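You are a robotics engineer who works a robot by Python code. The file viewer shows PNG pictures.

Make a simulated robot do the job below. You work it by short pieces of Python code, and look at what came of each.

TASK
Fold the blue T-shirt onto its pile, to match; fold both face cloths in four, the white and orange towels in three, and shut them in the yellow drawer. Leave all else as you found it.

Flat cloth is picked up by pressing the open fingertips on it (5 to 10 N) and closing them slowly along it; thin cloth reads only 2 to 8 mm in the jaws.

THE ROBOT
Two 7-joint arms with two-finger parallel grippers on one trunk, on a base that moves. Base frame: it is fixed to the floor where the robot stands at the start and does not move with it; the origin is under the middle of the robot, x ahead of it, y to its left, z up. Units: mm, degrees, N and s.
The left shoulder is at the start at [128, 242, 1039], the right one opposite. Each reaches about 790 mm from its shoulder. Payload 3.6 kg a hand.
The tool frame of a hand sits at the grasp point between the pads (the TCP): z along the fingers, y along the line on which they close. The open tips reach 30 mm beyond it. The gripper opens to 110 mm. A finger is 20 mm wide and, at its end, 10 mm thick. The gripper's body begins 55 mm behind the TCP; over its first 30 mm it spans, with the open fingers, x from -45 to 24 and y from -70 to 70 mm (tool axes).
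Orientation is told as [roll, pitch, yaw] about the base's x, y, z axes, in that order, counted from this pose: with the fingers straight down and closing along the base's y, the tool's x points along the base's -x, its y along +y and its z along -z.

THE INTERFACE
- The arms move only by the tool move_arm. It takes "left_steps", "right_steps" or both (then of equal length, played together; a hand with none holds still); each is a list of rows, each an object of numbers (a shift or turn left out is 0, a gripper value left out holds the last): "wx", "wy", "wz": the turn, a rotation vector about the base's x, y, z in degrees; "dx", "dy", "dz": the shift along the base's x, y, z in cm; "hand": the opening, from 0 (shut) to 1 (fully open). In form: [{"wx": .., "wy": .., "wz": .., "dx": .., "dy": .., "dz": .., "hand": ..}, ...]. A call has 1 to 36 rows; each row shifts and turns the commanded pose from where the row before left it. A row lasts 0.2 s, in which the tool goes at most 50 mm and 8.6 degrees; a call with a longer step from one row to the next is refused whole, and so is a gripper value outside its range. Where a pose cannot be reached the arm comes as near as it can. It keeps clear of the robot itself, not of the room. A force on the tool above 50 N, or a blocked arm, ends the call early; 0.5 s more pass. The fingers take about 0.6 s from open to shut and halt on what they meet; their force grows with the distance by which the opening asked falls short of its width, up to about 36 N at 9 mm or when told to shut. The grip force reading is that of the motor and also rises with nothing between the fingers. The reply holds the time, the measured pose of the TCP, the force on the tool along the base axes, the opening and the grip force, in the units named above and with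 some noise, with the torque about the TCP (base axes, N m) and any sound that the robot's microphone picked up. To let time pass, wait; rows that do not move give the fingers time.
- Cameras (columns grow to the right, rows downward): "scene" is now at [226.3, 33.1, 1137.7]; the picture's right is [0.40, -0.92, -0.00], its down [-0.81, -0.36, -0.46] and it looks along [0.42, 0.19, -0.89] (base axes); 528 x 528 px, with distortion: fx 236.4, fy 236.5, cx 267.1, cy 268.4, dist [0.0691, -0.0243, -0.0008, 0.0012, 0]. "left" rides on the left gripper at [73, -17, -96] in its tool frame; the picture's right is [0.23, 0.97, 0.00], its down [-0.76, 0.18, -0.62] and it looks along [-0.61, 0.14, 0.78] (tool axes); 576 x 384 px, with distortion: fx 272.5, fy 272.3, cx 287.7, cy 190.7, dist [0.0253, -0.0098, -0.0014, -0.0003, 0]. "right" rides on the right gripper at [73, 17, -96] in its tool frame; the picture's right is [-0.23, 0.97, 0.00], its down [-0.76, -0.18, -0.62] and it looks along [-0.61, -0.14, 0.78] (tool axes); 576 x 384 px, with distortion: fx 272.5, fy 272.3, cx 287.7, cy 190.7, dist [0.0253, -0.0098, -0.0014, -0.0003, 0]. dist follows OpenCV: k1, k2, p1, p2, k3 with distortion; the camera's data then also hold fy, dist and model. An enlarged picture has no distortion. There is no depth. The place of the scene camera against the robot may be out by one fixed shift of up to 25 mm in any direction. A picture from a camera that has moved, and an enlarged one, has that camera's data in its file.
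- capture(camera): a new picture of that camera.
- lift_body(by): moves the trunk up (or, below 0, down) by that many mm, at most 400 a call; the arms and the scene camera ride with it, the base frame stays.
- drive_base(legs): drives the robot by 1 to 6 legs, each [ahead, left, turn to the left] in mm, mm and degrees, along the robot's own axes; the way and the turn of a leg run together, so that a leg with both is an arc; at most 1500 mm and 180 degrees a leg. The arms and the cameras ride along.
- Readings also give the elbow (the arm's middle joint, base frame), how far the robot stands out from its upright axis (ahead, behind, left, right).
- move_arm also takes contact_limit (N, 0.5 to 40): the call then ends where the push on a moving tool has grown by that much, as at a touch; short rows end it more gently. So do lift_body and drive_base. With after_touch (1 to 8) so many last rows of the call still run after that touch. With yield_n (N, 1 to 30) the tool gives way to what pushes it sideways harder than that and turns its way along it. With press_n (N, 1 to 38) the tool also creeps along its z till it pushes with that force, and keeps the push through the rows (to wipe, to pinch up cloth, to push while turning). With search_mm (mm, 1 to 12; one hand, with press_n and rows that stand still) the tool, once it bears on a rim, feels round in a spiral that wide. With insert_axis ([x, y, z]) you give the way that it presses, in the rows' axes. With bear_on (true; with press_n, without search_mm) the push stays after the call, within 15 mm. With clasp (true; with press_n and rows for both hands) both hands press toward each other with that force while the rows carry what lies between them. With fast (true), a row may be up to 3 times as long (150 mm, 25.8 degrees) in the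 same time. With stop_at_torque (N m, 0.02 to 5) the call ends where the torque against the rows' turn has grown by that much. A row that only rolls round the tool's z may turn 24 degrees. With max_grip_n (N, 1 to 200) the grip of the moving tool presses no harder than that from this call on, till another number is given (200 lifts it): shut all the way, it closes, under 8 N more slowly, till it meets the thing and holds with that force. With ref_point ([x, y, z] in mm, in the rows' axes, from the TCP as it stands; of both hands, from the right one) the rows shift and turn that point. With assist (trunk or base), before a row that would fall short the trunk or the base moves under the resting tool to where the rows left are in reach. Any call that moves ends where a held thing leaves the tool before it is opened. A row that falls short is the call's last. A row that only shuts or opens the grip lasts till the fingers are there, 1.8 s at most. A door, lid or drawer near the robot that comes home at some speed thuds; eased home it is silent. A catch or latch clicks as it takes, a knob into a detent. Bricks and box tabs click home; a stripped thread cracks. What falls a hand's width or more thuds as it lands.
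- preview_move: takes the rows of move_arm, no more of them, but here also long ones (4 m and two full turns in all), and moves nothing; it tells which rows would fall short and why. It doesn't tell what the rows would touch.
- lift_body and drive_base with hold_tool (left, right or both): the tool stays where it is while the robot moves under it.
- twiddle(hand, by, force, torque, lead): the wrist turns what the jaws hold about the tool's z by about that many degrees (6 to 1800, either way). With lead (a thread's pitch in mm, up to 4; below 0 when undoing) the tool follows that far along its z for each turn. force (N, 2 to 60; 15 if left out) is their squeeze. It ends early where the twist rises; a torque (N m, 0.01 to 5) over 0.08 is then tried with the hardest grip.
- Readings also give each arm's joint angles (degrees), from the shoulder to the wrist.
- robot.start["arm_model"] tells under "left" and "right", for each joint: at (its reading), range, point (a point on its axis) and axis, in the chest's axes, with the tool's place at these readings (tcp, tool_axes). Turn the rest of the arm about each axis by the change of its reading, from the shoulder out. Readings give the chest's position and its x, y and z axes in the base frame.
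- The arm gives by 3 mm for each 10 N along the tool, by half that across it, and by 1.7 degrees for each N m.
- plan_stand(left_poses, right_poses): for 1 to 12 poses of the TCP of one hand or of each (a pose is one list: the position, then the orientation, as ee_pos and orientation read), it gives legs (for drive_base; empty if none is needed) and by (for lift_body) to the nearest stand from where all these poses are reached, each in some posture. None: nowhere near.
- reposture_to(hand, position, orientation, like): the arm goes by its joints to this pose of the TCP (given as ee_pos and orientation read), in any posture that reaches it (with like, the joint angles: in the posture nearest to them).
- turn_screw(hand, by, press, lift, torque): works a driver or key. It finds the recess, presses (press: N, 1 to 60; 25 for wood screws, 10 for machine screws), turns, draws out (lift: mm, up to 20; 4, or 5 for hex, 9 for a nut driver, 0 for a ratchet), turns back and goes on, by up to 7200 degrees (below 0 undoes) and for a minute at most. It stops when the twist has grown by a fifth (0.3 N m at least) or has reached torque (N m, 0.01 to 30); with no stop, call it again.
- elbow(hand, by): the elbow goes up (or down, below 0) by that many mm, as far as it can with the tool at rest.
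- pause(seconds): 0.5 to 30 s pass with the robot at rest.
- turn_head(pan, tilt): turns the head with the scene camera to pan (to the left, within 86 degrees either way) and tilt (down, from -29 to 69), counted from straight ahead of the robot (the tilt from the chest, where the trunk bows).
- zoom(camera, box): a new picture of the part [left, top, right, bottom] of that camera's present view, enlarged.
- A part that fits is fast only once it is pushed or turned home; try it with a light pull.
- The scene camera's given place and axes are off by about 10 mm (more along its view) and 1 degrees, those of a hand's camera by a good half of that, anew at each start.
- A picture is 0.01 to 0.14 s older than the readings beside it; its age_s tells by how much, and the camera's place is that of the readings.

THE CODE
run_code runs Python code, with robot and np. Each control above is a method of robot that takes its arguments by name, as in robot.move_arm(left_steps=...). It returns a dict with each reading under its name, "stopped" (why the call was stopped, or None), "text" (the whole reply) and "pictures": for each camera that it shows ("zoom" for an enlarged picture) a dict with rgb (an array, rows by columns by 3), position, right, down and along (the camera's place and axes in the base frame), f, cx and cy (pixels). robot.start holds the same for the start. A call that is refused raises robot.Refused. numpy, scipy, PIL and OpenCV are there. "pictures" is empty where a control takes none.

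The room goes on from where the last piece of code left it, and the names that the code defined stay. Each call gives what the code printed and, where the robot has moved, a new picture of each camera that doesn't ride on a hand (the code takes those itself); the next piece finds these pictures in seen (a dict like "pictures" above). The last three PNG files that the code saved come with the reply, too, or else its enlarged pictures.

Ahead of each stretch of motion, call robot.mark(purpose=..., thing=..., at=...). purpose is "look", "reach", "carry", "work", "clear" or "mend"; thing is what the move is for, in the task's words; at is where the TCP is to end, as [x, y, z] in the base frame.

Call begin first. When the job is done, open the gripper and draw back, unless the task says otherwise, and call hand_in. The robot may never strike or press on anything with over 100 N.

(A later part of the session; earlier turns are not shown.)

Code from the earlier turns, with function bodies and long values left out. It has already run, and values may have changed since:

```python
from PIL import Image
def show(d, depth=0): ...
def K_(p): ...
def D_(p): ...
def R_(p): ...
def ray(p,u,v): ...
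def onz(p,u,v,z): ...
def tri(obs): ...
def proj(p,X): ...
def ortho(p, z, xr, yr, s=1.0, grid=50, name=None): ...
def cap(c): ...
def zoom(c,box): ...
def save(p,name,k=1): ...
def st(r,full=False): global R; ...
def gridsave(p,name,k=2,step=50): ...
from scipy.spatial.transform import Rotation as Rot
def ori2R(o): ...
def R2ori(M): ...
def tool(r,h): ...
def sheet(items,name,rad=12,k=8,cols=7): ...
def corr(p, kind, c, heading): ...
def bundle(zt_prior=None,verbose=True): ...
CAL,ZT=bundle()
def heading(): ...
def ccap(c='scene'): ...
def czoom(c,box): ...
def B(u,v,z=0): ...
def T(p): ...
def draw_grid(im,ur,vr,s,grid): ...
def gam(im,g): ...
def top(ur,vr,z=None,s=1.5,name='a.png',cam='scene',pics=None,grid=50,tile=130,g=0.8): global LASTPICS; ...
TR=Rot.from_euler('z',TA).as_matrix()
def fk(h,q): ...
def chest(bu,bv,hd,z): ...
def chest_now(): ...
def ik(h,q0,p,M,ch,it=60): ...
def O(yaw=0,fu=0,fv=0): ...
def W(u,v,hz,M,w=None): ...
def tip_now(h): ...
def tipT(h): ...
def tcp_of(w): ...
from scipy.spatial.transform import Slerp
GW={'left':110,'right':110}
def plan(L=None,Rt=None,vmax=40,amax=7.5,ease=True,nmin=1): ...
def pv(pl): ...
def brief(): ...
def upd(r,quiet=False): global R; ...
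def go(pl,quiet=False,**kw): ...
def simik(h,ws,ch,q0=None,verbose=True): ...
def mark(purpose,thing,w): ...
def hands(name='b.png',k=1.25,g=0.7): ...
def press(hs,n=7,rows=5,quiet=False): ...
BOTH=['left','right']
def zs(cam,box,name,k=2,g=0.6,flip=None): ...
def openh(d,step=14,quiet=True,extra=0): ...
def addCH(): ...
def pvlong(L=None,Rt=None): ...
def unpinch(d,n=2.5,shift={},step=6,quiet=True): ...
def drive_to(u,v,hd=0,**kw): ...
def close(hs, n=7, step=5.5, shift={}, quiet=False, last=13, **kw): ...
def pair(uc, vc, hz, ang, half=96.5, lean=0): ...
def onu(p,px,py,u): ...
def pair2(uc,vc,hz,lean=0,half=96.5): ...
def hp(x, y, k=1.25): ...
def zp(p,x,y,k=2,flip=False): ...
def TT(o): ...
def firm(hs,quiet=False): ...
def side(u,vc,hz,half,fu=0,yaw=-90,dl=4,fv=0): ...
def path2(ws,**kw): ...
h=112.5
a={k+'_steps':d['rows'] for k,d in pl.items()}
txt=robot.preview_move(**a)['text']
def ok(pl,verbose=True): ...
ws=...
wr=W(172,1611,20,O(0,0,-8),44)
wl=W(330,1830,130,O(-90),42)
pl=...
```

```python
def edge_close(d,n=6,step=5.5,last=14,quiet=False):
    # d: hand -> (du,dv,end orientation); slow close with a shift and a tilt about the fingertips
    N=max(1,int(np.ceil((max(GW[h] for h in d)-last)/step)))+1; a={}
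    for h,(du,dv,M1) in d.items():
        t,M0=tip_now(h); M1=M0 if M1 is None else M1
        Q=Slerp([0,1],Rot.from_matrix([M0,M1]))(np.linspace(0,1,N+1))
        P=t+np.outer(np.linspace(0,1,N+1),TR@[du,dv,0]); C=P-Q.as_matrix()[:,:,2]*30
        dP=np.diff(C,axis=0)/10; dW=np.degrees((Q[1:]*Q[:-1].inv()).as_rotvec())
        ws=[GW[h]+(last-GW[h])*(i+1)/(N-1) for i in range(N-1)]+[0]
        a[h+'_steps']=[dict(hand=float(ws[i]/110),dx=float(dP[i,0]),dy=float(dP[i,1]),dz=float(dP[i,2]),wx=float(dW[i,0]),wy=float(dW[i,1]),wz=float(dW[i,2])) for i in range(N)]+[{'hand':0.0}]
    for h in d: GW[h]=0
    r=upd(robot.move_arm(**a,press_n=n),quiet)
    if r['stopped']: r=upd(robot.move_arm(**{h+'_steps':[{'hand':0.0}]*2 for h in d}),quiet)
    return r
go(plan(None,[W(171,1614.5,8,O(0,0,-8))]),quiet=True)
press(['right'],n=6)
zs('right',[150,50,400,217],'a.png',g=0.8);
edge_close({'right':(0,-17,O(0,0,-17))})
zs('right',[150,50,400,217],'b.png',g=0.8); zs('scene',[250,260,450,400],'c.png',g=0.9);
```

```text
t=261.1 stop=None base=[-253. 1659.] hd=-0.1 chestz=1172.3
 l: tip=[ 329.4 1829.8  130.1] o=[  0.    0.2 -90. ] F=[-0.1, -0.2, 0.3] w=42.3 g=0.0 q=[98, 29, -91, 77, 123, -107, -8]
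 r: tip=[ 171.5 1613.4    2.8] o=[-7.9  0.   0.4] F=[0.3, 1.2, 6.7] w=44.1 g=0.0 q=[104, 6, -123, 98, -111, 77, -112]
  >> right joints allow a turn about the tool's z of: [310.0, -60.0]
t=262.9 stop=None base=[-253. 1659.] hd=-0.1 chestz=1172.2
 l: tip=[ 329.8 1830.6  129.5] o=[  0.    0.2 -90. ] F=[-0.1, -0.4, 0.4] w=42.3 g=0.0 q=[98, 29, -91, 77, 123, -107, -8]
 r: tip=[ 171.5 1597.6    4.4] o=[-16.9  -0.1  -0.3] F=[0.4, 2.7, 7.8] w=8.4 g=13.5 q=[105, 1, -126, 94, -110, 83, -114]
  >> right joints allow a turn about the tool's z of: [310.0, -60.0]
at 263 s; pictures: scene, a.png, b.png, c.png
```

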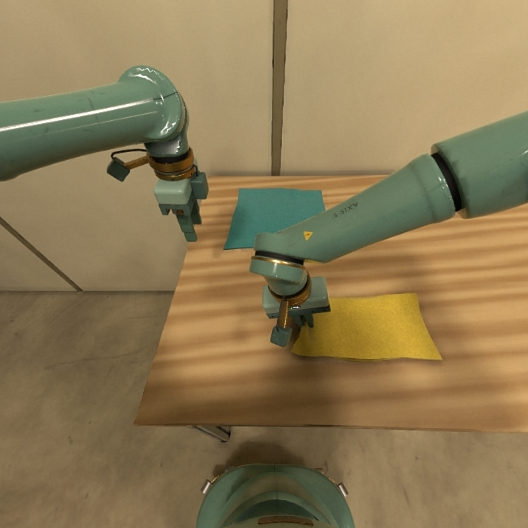

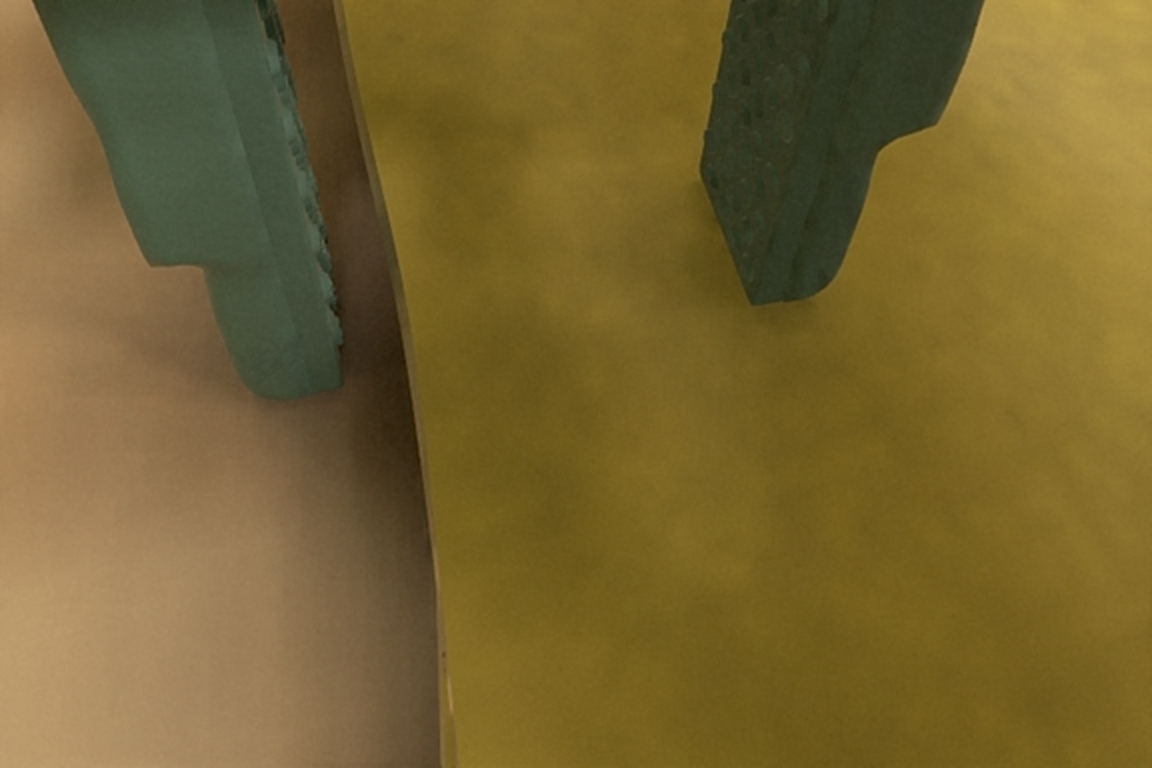

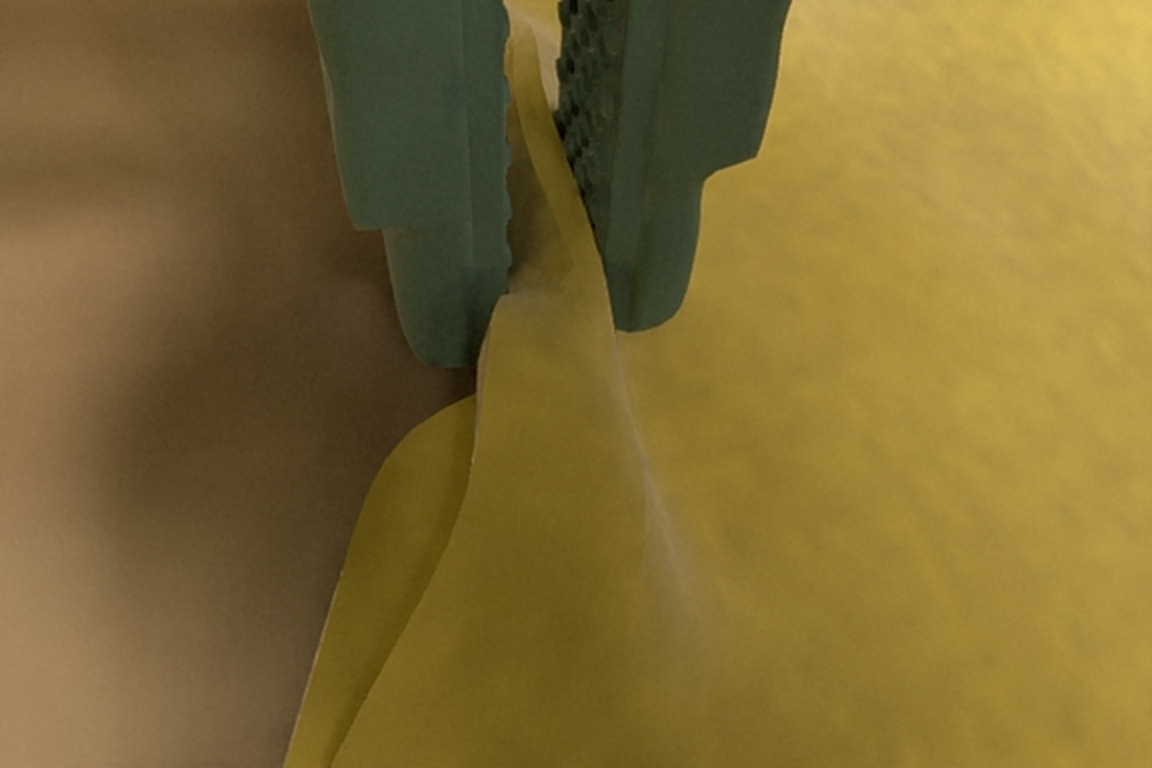

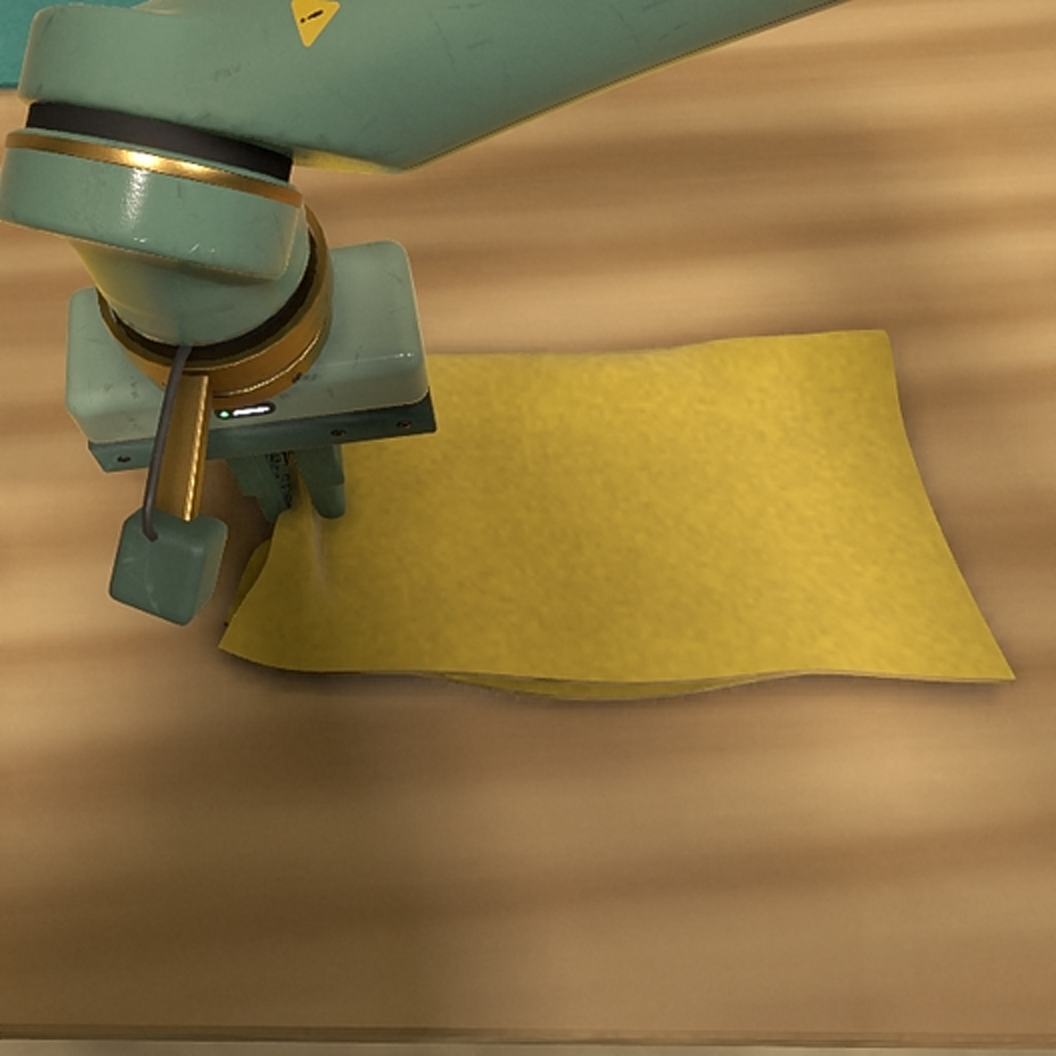

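```python
mark("work","yellow face cloth: second fold",W(171,1392,20,O(0,0,35)))
pl=plan(None,[W(171,1575,42,O(0,0,-12)),W(172,1510,82,O(0,0,2))],vmax=25)
if ok(pl): go(pl)
zs('right',[100,20,450,253],'b.png',g=0.8); zs('scene',[270,220,470,400],'c.png',g=0.9);
```

```text
rows 6 every row is in reach
t=264.7 stop=None base=[-253. 1659.] hd=-0.1 chestz=1172.2
 l: tip=[ 329.9 1830.5  129.6] o=[  0.    0.2 -90. ] F=[-0.1, -0.1, 0.5] w=42.3 g=0.1 q=[98, 29, -91, 77, 123, -107, -8]
 r: tip=[ 171.6 1509.    80. ] o=[ 1.8 -0.2  0.2] F=[-0.2, 0.0, -0.2] w=6.6 g=7.0 q=[116, 35, -123, 118, -108, 72, -122]
  >> right joints allow a turn about the tool's z of: [330.0, -50.0]
at 265 s; pictures: scene, b.png, c.png
```

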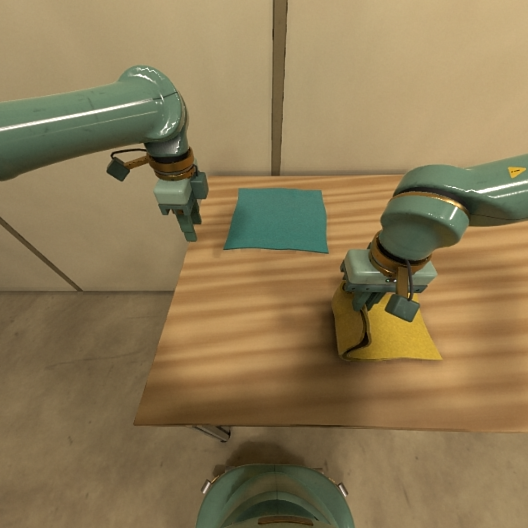

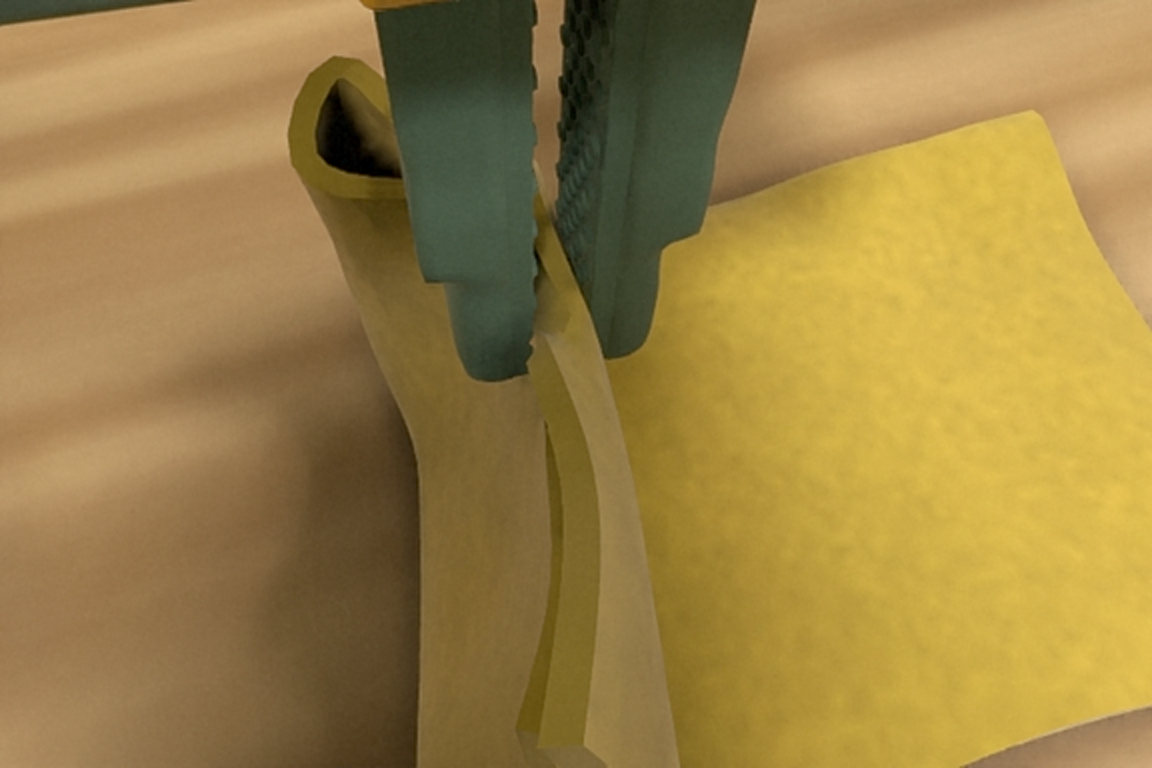

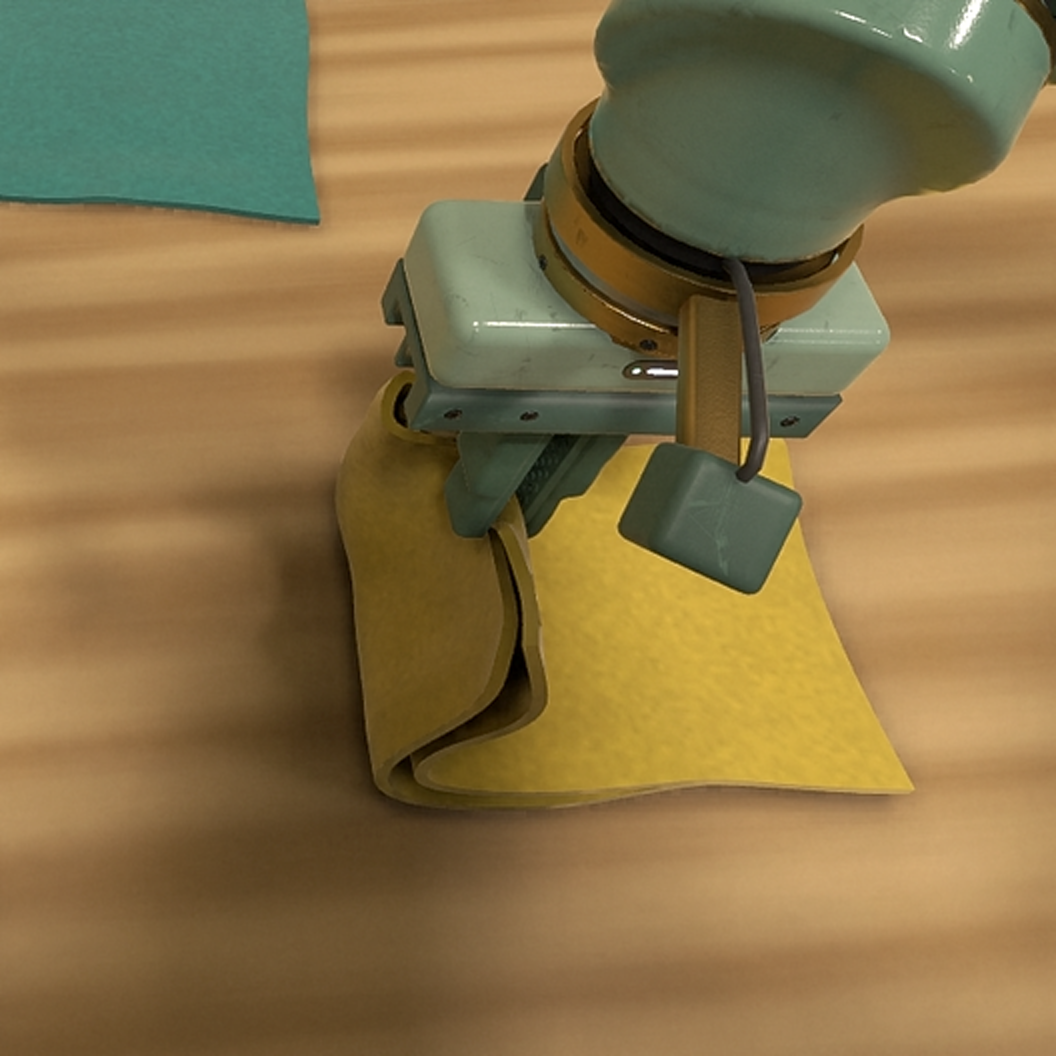

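```python
pl=plan(None,[W(173,1440,72,O(0,0,20)),W(175,1395,40,O(0,0,34)),W(176,1376,21,O(0,0,40))],vmax=25)
if ok(pl): go(pl)
zs('right',[100,20,450,253],'b.png',g=0.8); top((50,330),(1270,1570),s=3,name='c.png',z=ZT+10);
```

```text
rows 8 right hand would fall short: row 7, 8 (row 7: joint 7 at its end (1 is at the shoulder); short by 23.0 mm and 5.0 degrees; another posture of the arm reaches the last pose; with assist the robot looks for a place from which the rows are in reach)
at 265 s; pictures: scene, b.png, c.png
```

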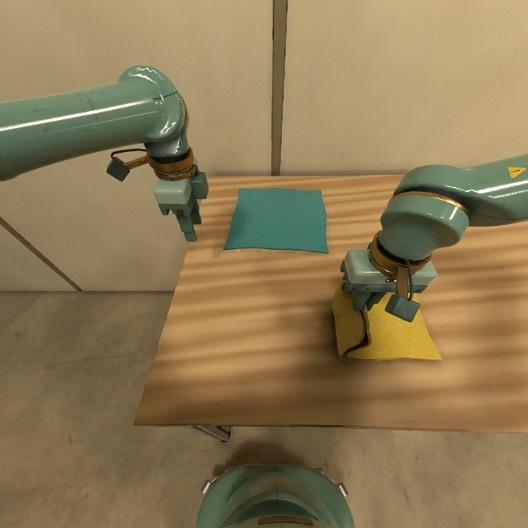

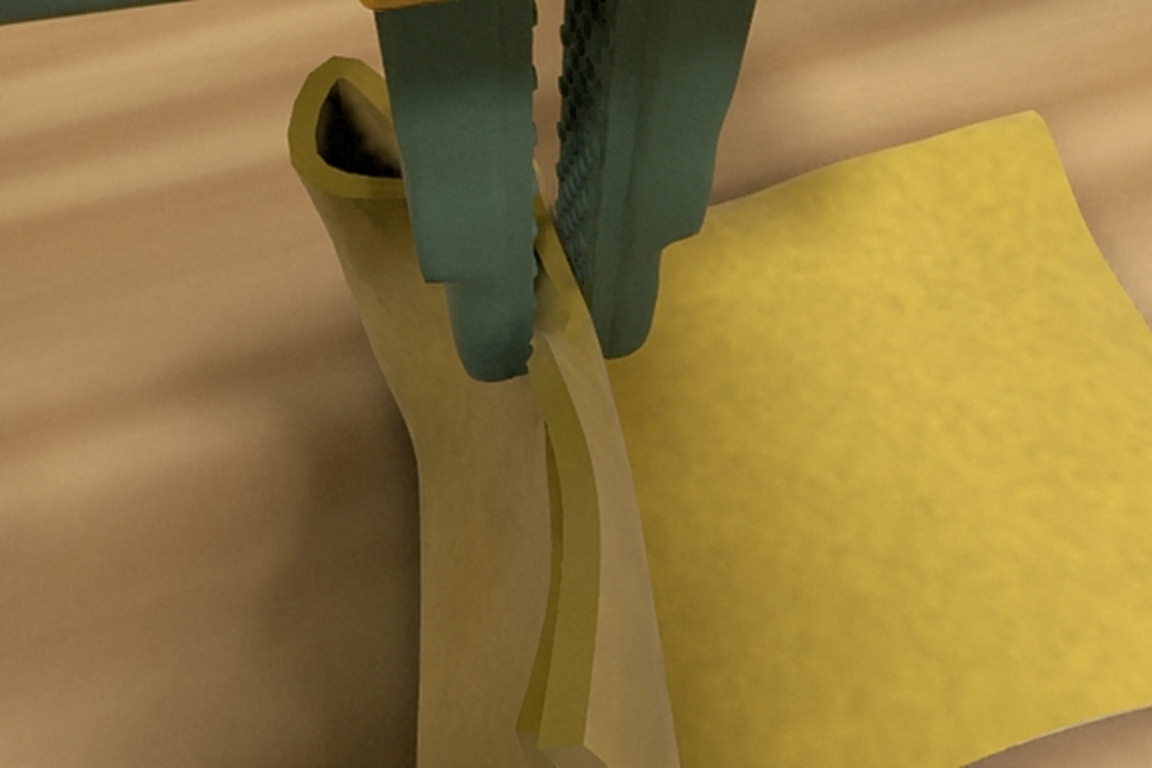

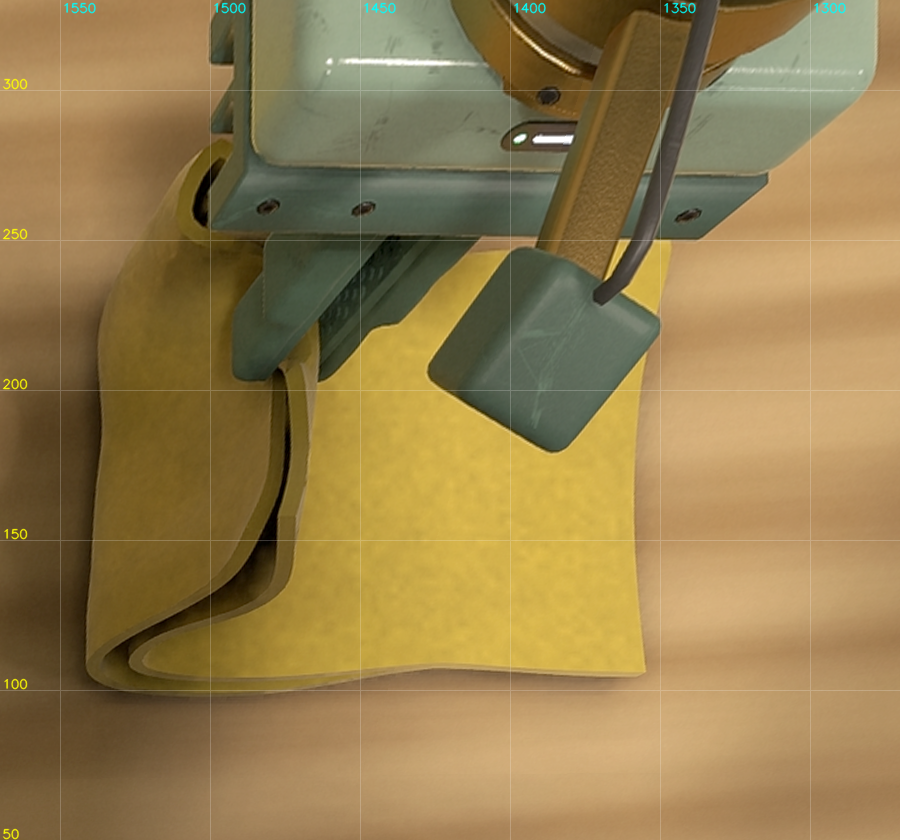

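```python
for fv,fu in [(32,0),(32,8),(27,0),(22,0)]:
    pl=plan(None,[W(173,1440,72,O(0,fu/2,fv/2)),W(175,1395,40,O(0,fu,fv*0.85)),W(176,1375,21,O(0,fu,fv))],vmax=25)
    if ok(pl): print(fv,fu); go(pl); break
zs('right',[100,20,450,253],'b.png',g=0.8); top((50,330),(1270,1570),s=3,name='c.png',z=ZT+10);
```

```text
rows 8 right hand would fall short: row 8 (row 8: joint 7 at its end (1 is at the shoulder); short by 13.0 mm and 2.0 degrees; another posture of the arm reaches the last pose; with assist the robot looks for a place from which the rows are in reach)
rows 8 every row is in reach
32 8
t=266.9 stop=None base=[-253. 1659.] hd=-0.1 chestz=1172.7
 l: tip=[ 329.8 1830.1  129.8] o=[  0.    0.2 -90. ] F=[-0.1, 0.0, 0.4] w=42.3 g=0.0 q=[98, 29, -91, 77, 123, -107, -8]
 r: tip=[ 176.3 1374.7   20.6] o=[31.9 -7.5 -2.2] F=[-0.1, 0.4, -0.7] w=6.6 g=7.8 q=[84, 75, -104, 110, -88, 49, -172]
  >> right joints allow a turn about the tool's z of: [340.0, 0.0]
at 267 s; pictures: scene, b.png, c.png
```

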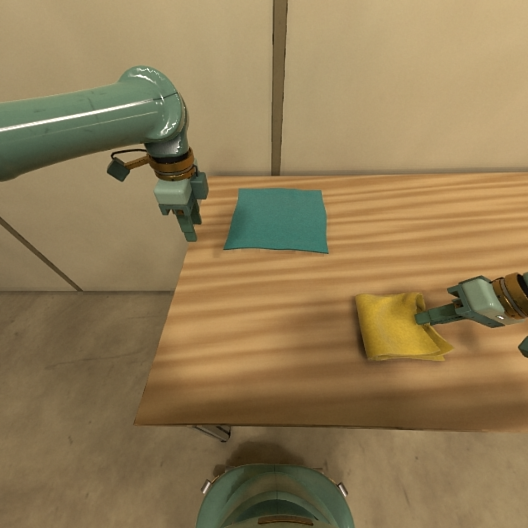

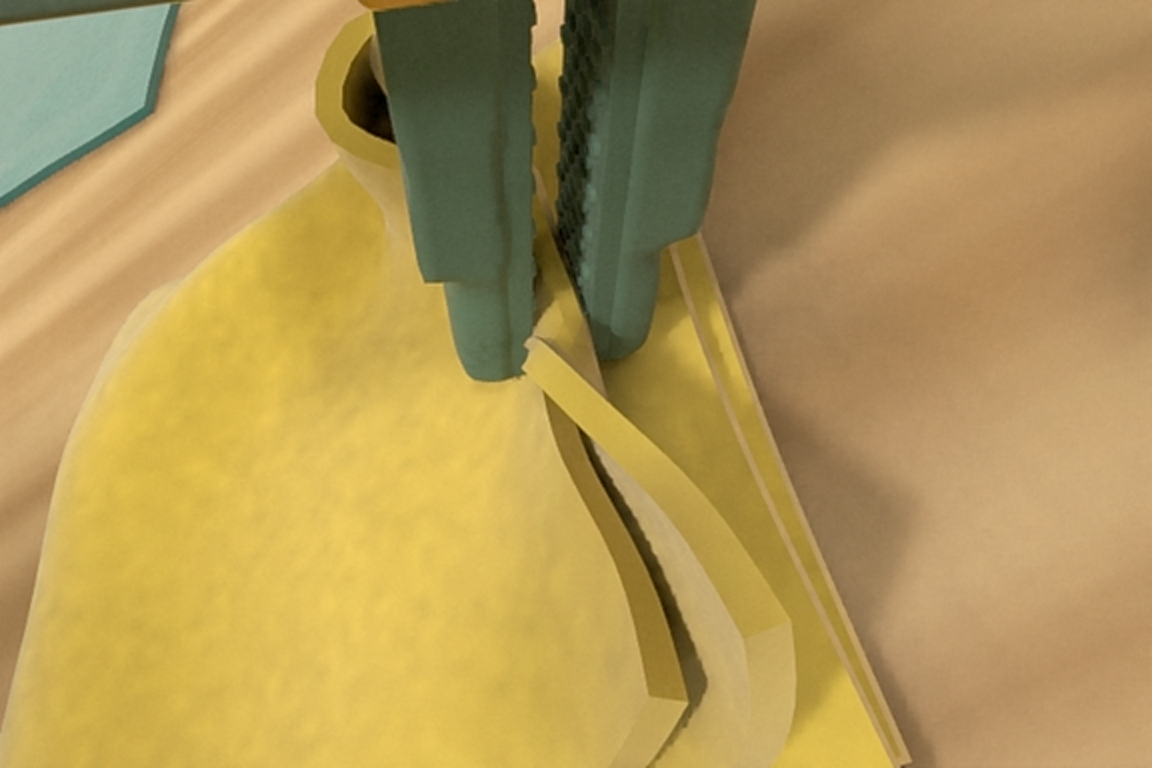

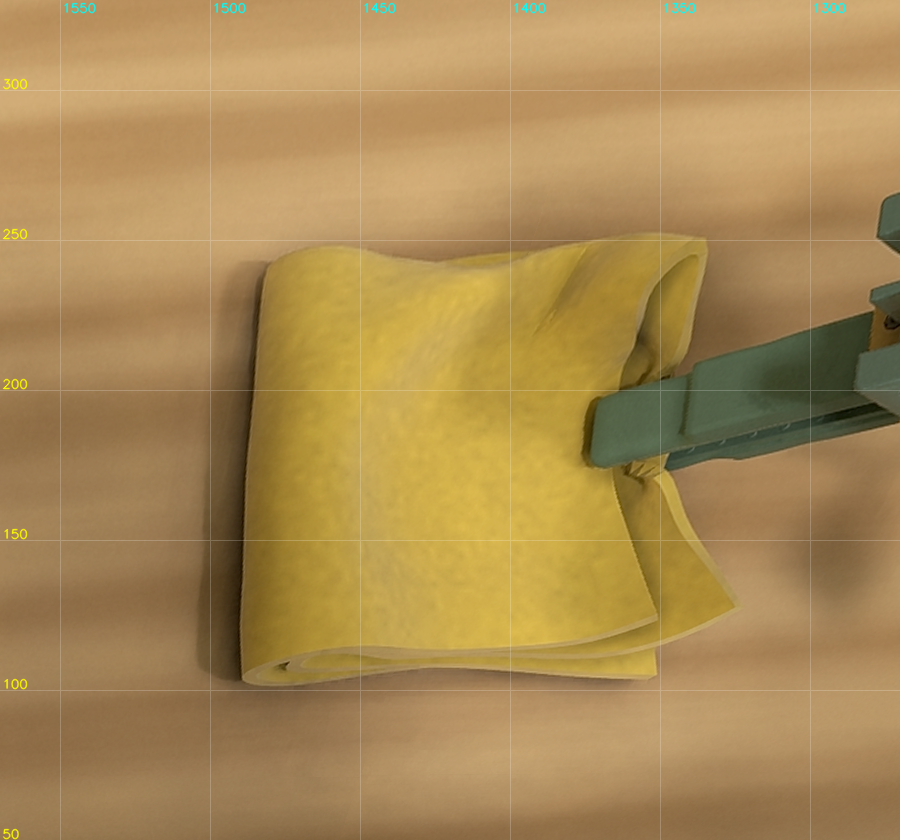

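```python
mark("clear","yellow face cloth",W(300,1480,130,O(-60)))
openh({'right':26})
pl=plan(None,[W(176,1345,45,O(0,8,28)),W(215,1385,100,O(-25,4,12)),W(315,1490,128,O(-90),42)])
if ok(pl): go(pl)
top((50,330),(1270,1570),s=3,name='c.png',z=ZT+12); zs('scene',[340,270,470,400],'b.png',g=0.9);
```

```text
rows 15 every row is in reach
t=276.1 stop=None base=[-253. 1659.] hd=-0.1 chestz=1173.4
 l: tip=[ 330.  1830.2  129.6] o=[  0.    0.2 -90. ] F=[0.0, 0.0, 0.5] w=42.3 g=0.0 q=[98, 29, -91, 77, 123, -107, -8]
 r: tip=[ 314.2 1491.   128.3] o=[ -0.1   0.2 -89.6] F=[-0.1, -0.2, -0.3] w=41.6 g=0.1 q=[102, 29, -99, 81, -117, 100, -70]
  >> right joints allow a turn about the tool's z of: [260.0, -100.0]
at 276 s; pictures: scene, c.png, b.png
```

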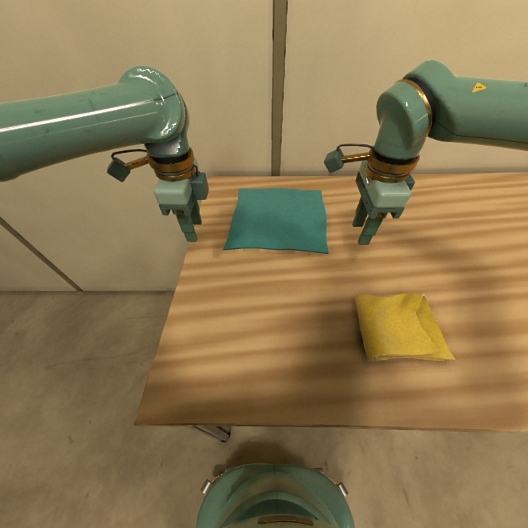

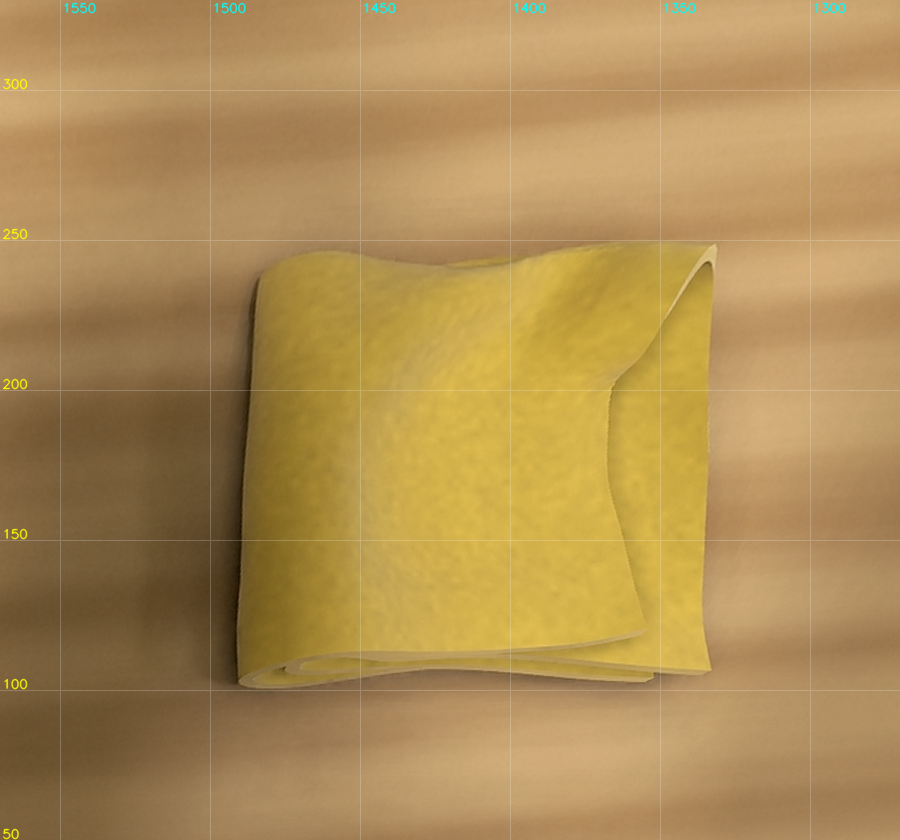

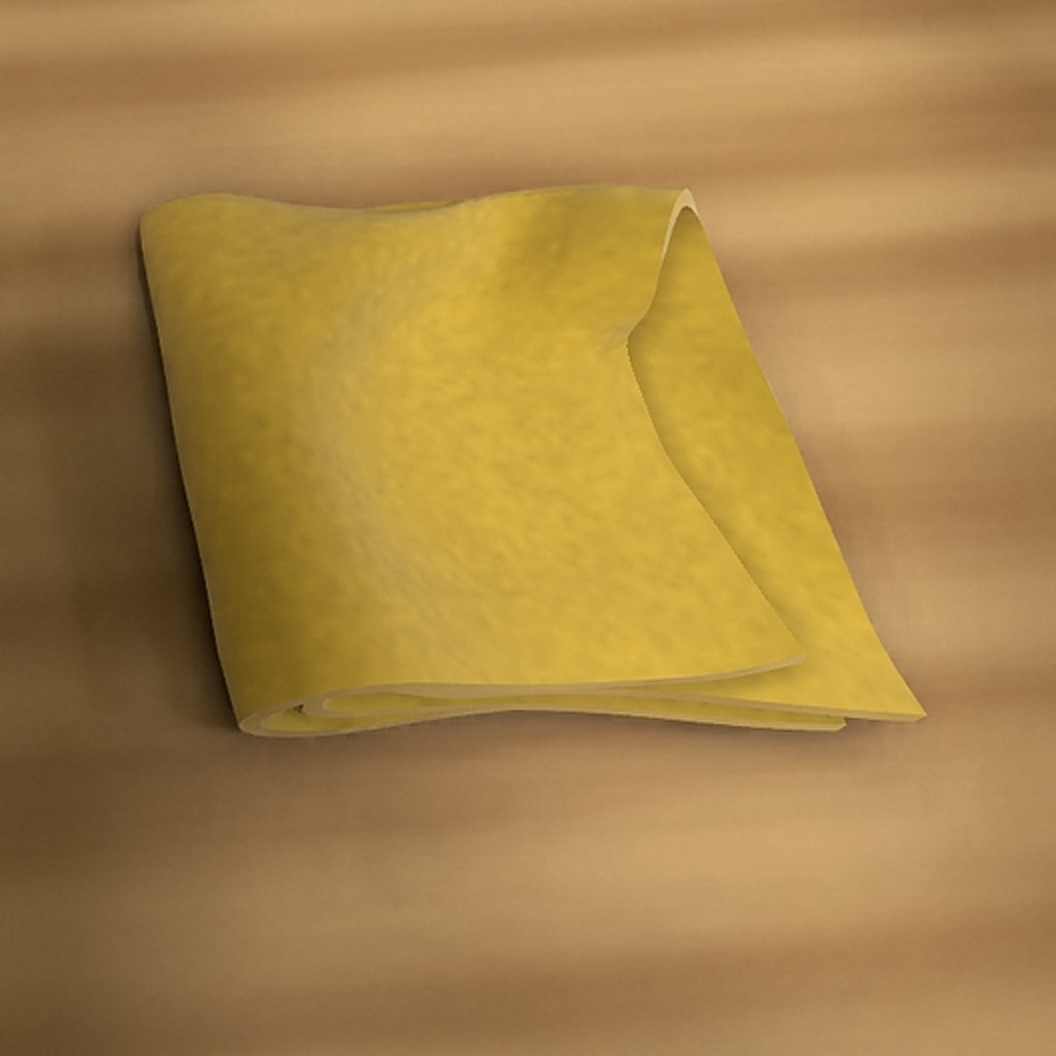

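```python
Mt=O(-90,20)
wl=W(445,1752,24,Mt); wr=W(433,1548,18,Mt)
mark("reach","teal face cloth",wl)
pl=plan([W(420,1770,65,O(-90,16)),wl],[W(410,1538,60,O(-90,16)),wr])
if ok(pl):
    go(pl); press(BOTH,n=3,rows=4); HP=hands()
```

```text
rows 6 every row is in reach
t=278.0 stop=None base=[-253. 1659.] hd=-0.1 chestz=1173.4
 l: tip=[ 444.5 1752.2   24.7] o=[ 20.   -0.1 -90.1] F=[-0.2, -0.3, 0.8] w=42.3 g=0.1 q=[84, 7, -88, 45, 87, -76, -26]
 r: tip=[ 433.4 1547.4   17.4] o=[ 19.8  -0.3 -90.2] F=[-0.2, 0.1, 0.1] w=41.6 g=0.0 q=[87, 10, -98, 51, -128, 72, -62]
  >> left joints allow a turn about the tool's z of: [140.0, -190.0]
  >> right joints allow a turn about the tool's z of: [250.0, -110.0]
t=279.4 stop=None base=[-253. 1659.] hd=-0.1 chestz=1173.4
 l: tip=[ 446.1 1751.8   21.2] o=[ 20.1  -0.2 -90.1] F=[0.0, -0.1, 0.6] w=42.3 g=0.0 q=[84, 7, -88, 44, 87, -75, -27]
 r: tip=[ 435.1 1547.4   13.8] o=[ 19.8  -0.3 -90.2] F=[-0.2, 0.4, 0.1] w=41.6 g=0.0 q=[87, 10, -98, 49, -128, 71, -63]
  >> left joints allow a turn about the tool's z of: [140.0, -200.0]
  >> right joints allow a turn about the tool's z of: [250.0, -110.0]
at 279 s; pictures: scene, b.png
```

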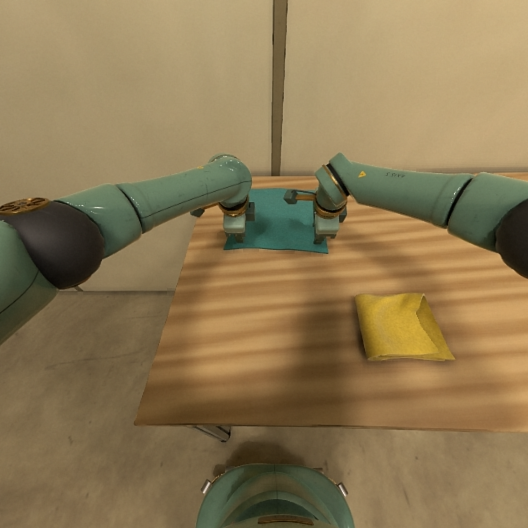

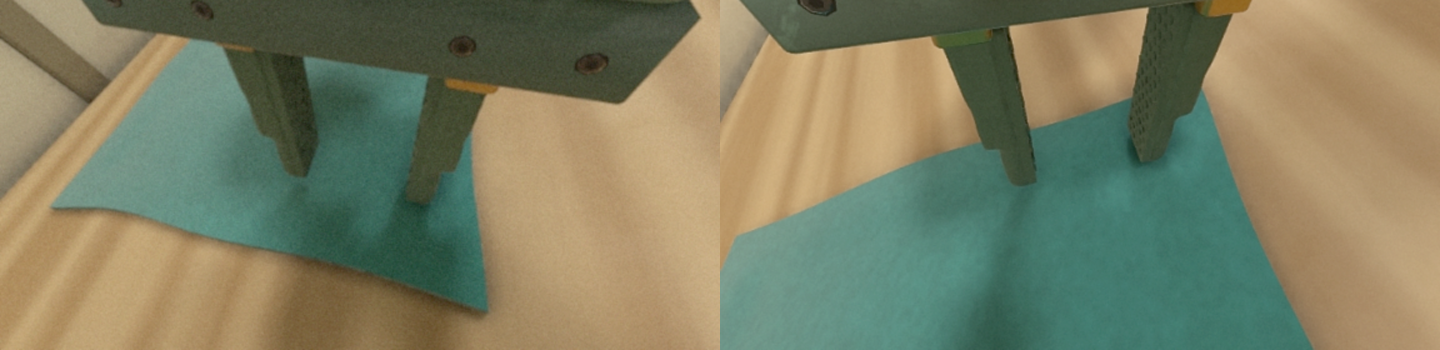

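```python
mark("work","teal face cloth: draw it into reach",W(210,1790,15,Mt))
upd(robot.move_arm(left_steps=[{'dz':-0.4},{'dz':0},{'dz':0},{'dz':0}],right_steps=[{'dz':-0.35},{'dz':0},{'dz':0},{'dz':0}],press_n=4))
l=tipT('left'); r=tipT('right')
pl=plan([W(l[0]-236,l[1]+36,l[2]-1.5,Mt)],[W(r[0]-226,r[1]+36,r[2],Mt)],vmax=25)
if ok(pl): go(pl,press_n=4)
M0=O(-90)
go(plan([W(225,1790,50,O(-90,12)),W(290,1800,45,M0)],[W(222,1580,46,O(-90,12)),W(290,1560,41,M0)]))
top((100,480),(1480,1880),s=2.5,name='c.png',z=ZT+3); HP=hands()
```

```text
t=280.3 stop=None base=[-253. 1659.] hd=-0.1 chestz=1173.4
 l: tip=[ 446.  1751.6   18.9] o=[ 20.   -0.1 -90.2] F=[-0.2, 0.7, 4.3] w=42.0 g=0.0 q=[84, 6, -88, 43, 87, -74, -27]
 r: tip=[ 435.2 1547.3   11.1] o=[ 19.7  -0.3 -90.1] F=[-0.3, 0.1, 5.5] w=41.3 g=0.2 q=[86, 9, -97, 48, -128, 71, -64]
  >> left joints allow a turn about the tool's z of: [140.0, -200.0]
  >> right joints allow a turn about the tool's z of: [250.0, -110.0]
rows 11 every row is in reach
t=283.0 stop=None base=[-252. 1659.] hd=-0.1 chestz=1173.4
 l: tip=[ 219.7 1786.4   15.2] o=[ 21.1  -0.5 -89.8] F=[9.7, -1.4, 32.4] w=39.5 g=0.1 q=[80, 38, -97, 117, 74, -93, 24]
 r: tip=[ 216.9 1584.8   11.7] o=[ 20.9   0.3 -89.9] F=[9.8, 0.3, 33.8] w=38.8 g=0.0 q=[89, 24, -108, 111, -155, 88, -19]
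  >> left joints allow a turn about the tool's z of: [210.0, -150.0]
  >> right joints allow a turn about the tool's z of: [200.0, -190.0]
t=284.7 stop=None base=[-253. 1659.] hd=-0.1 chestz=1173.4
 l: tip=[ 285.4 1801.7   31.1] o=[ -1.    0.4 -90. ] F=[-0.1, -0.2, 0.4] w=42.3 g=0.1 q=[86, 29, -92, 84, 110, -98, -4]
 r: tip=[ 286.  1558.6   27.2] o=[ -0.7  -0.2 -90. ] F=[0.2, 0.0, -0.2] w=41.6 g=0.1 q=[92, 20, -102, 79, -120, 90, -56]
  >> left joints allow a turn about the tool's z of: [170.0, -200.0]
  >> right joints allow a turn about the tool's z of: [250.0, -120.0]
at 285 s; pictures: scene, c.png, b.png
```

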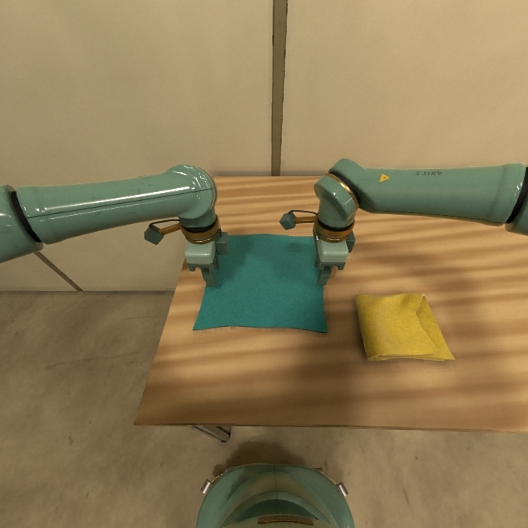

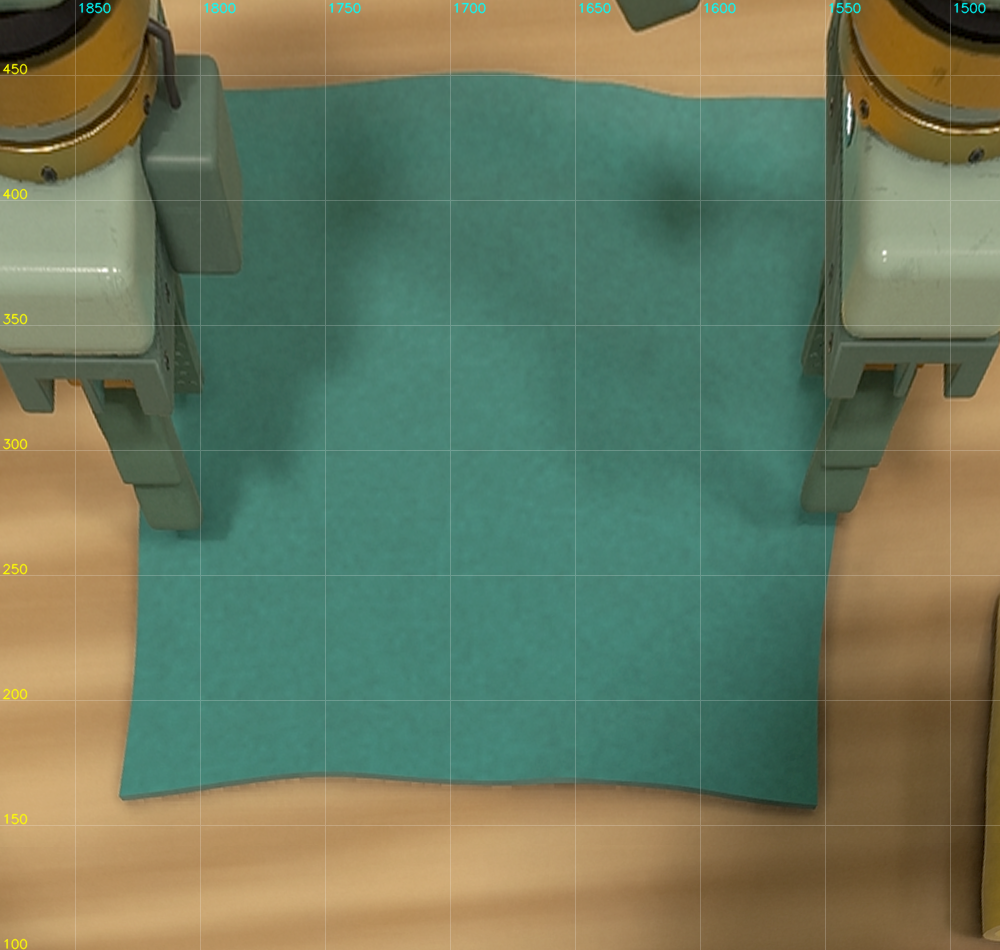

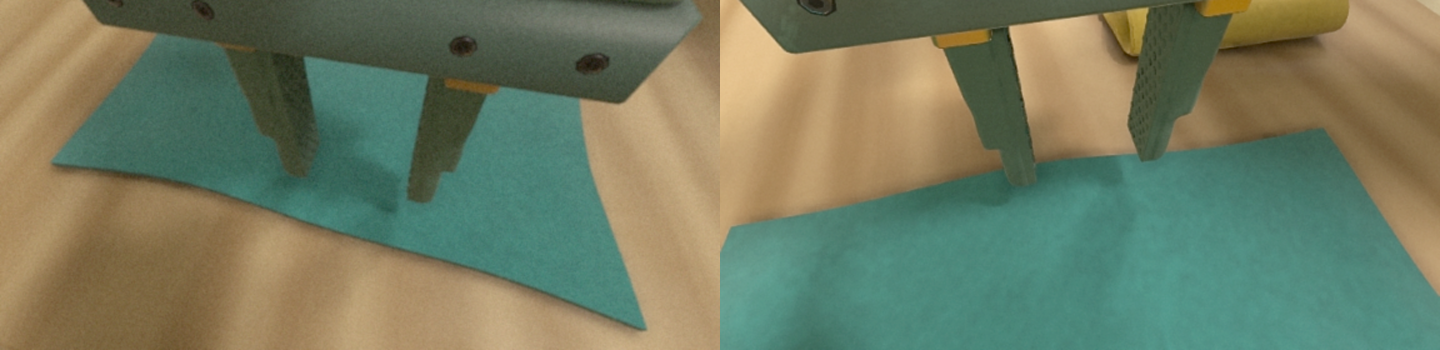

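```python
Image.fromarray(np.hstack([draw_grid(gam(top((140,470),(1700,1880),z=ZT+6,s=2.5,name=None,pics=[HP[0]]),0.8),(140,470),(1700,1880),2.5,20),draw_grid(gam(top((140,470),(1480,1660),z=ZT+2,s=2.5,name=None,pics=[HP[1]]),0.8),(140,470),(1480,1660),2.5,20)])).save('c.png')
```

```text
at 285 s; pictures: c.png
```

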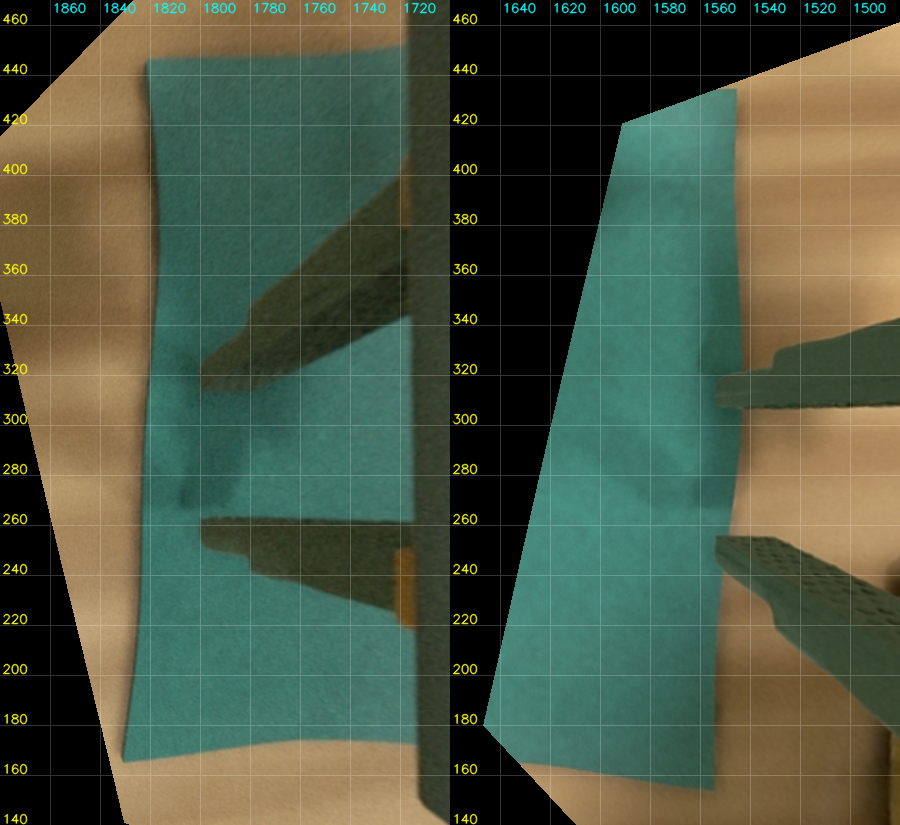

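```python
print(tipT('left'),tipT('right'),GW)
```

```text
[ 285.4 1801.7   31.1] [ 286.  1558.6   27.2] {'left': np.float64(42.0), 'right': np.float64(42.0)}
at 285 s; pictures: none, as the robot has not moved
```

```python
top((50,550),(1280,1890),s=1.6,name='a.png'); HP=hands('b.png')
```

```text
at 285 s; pictures: a.png, b.png
```

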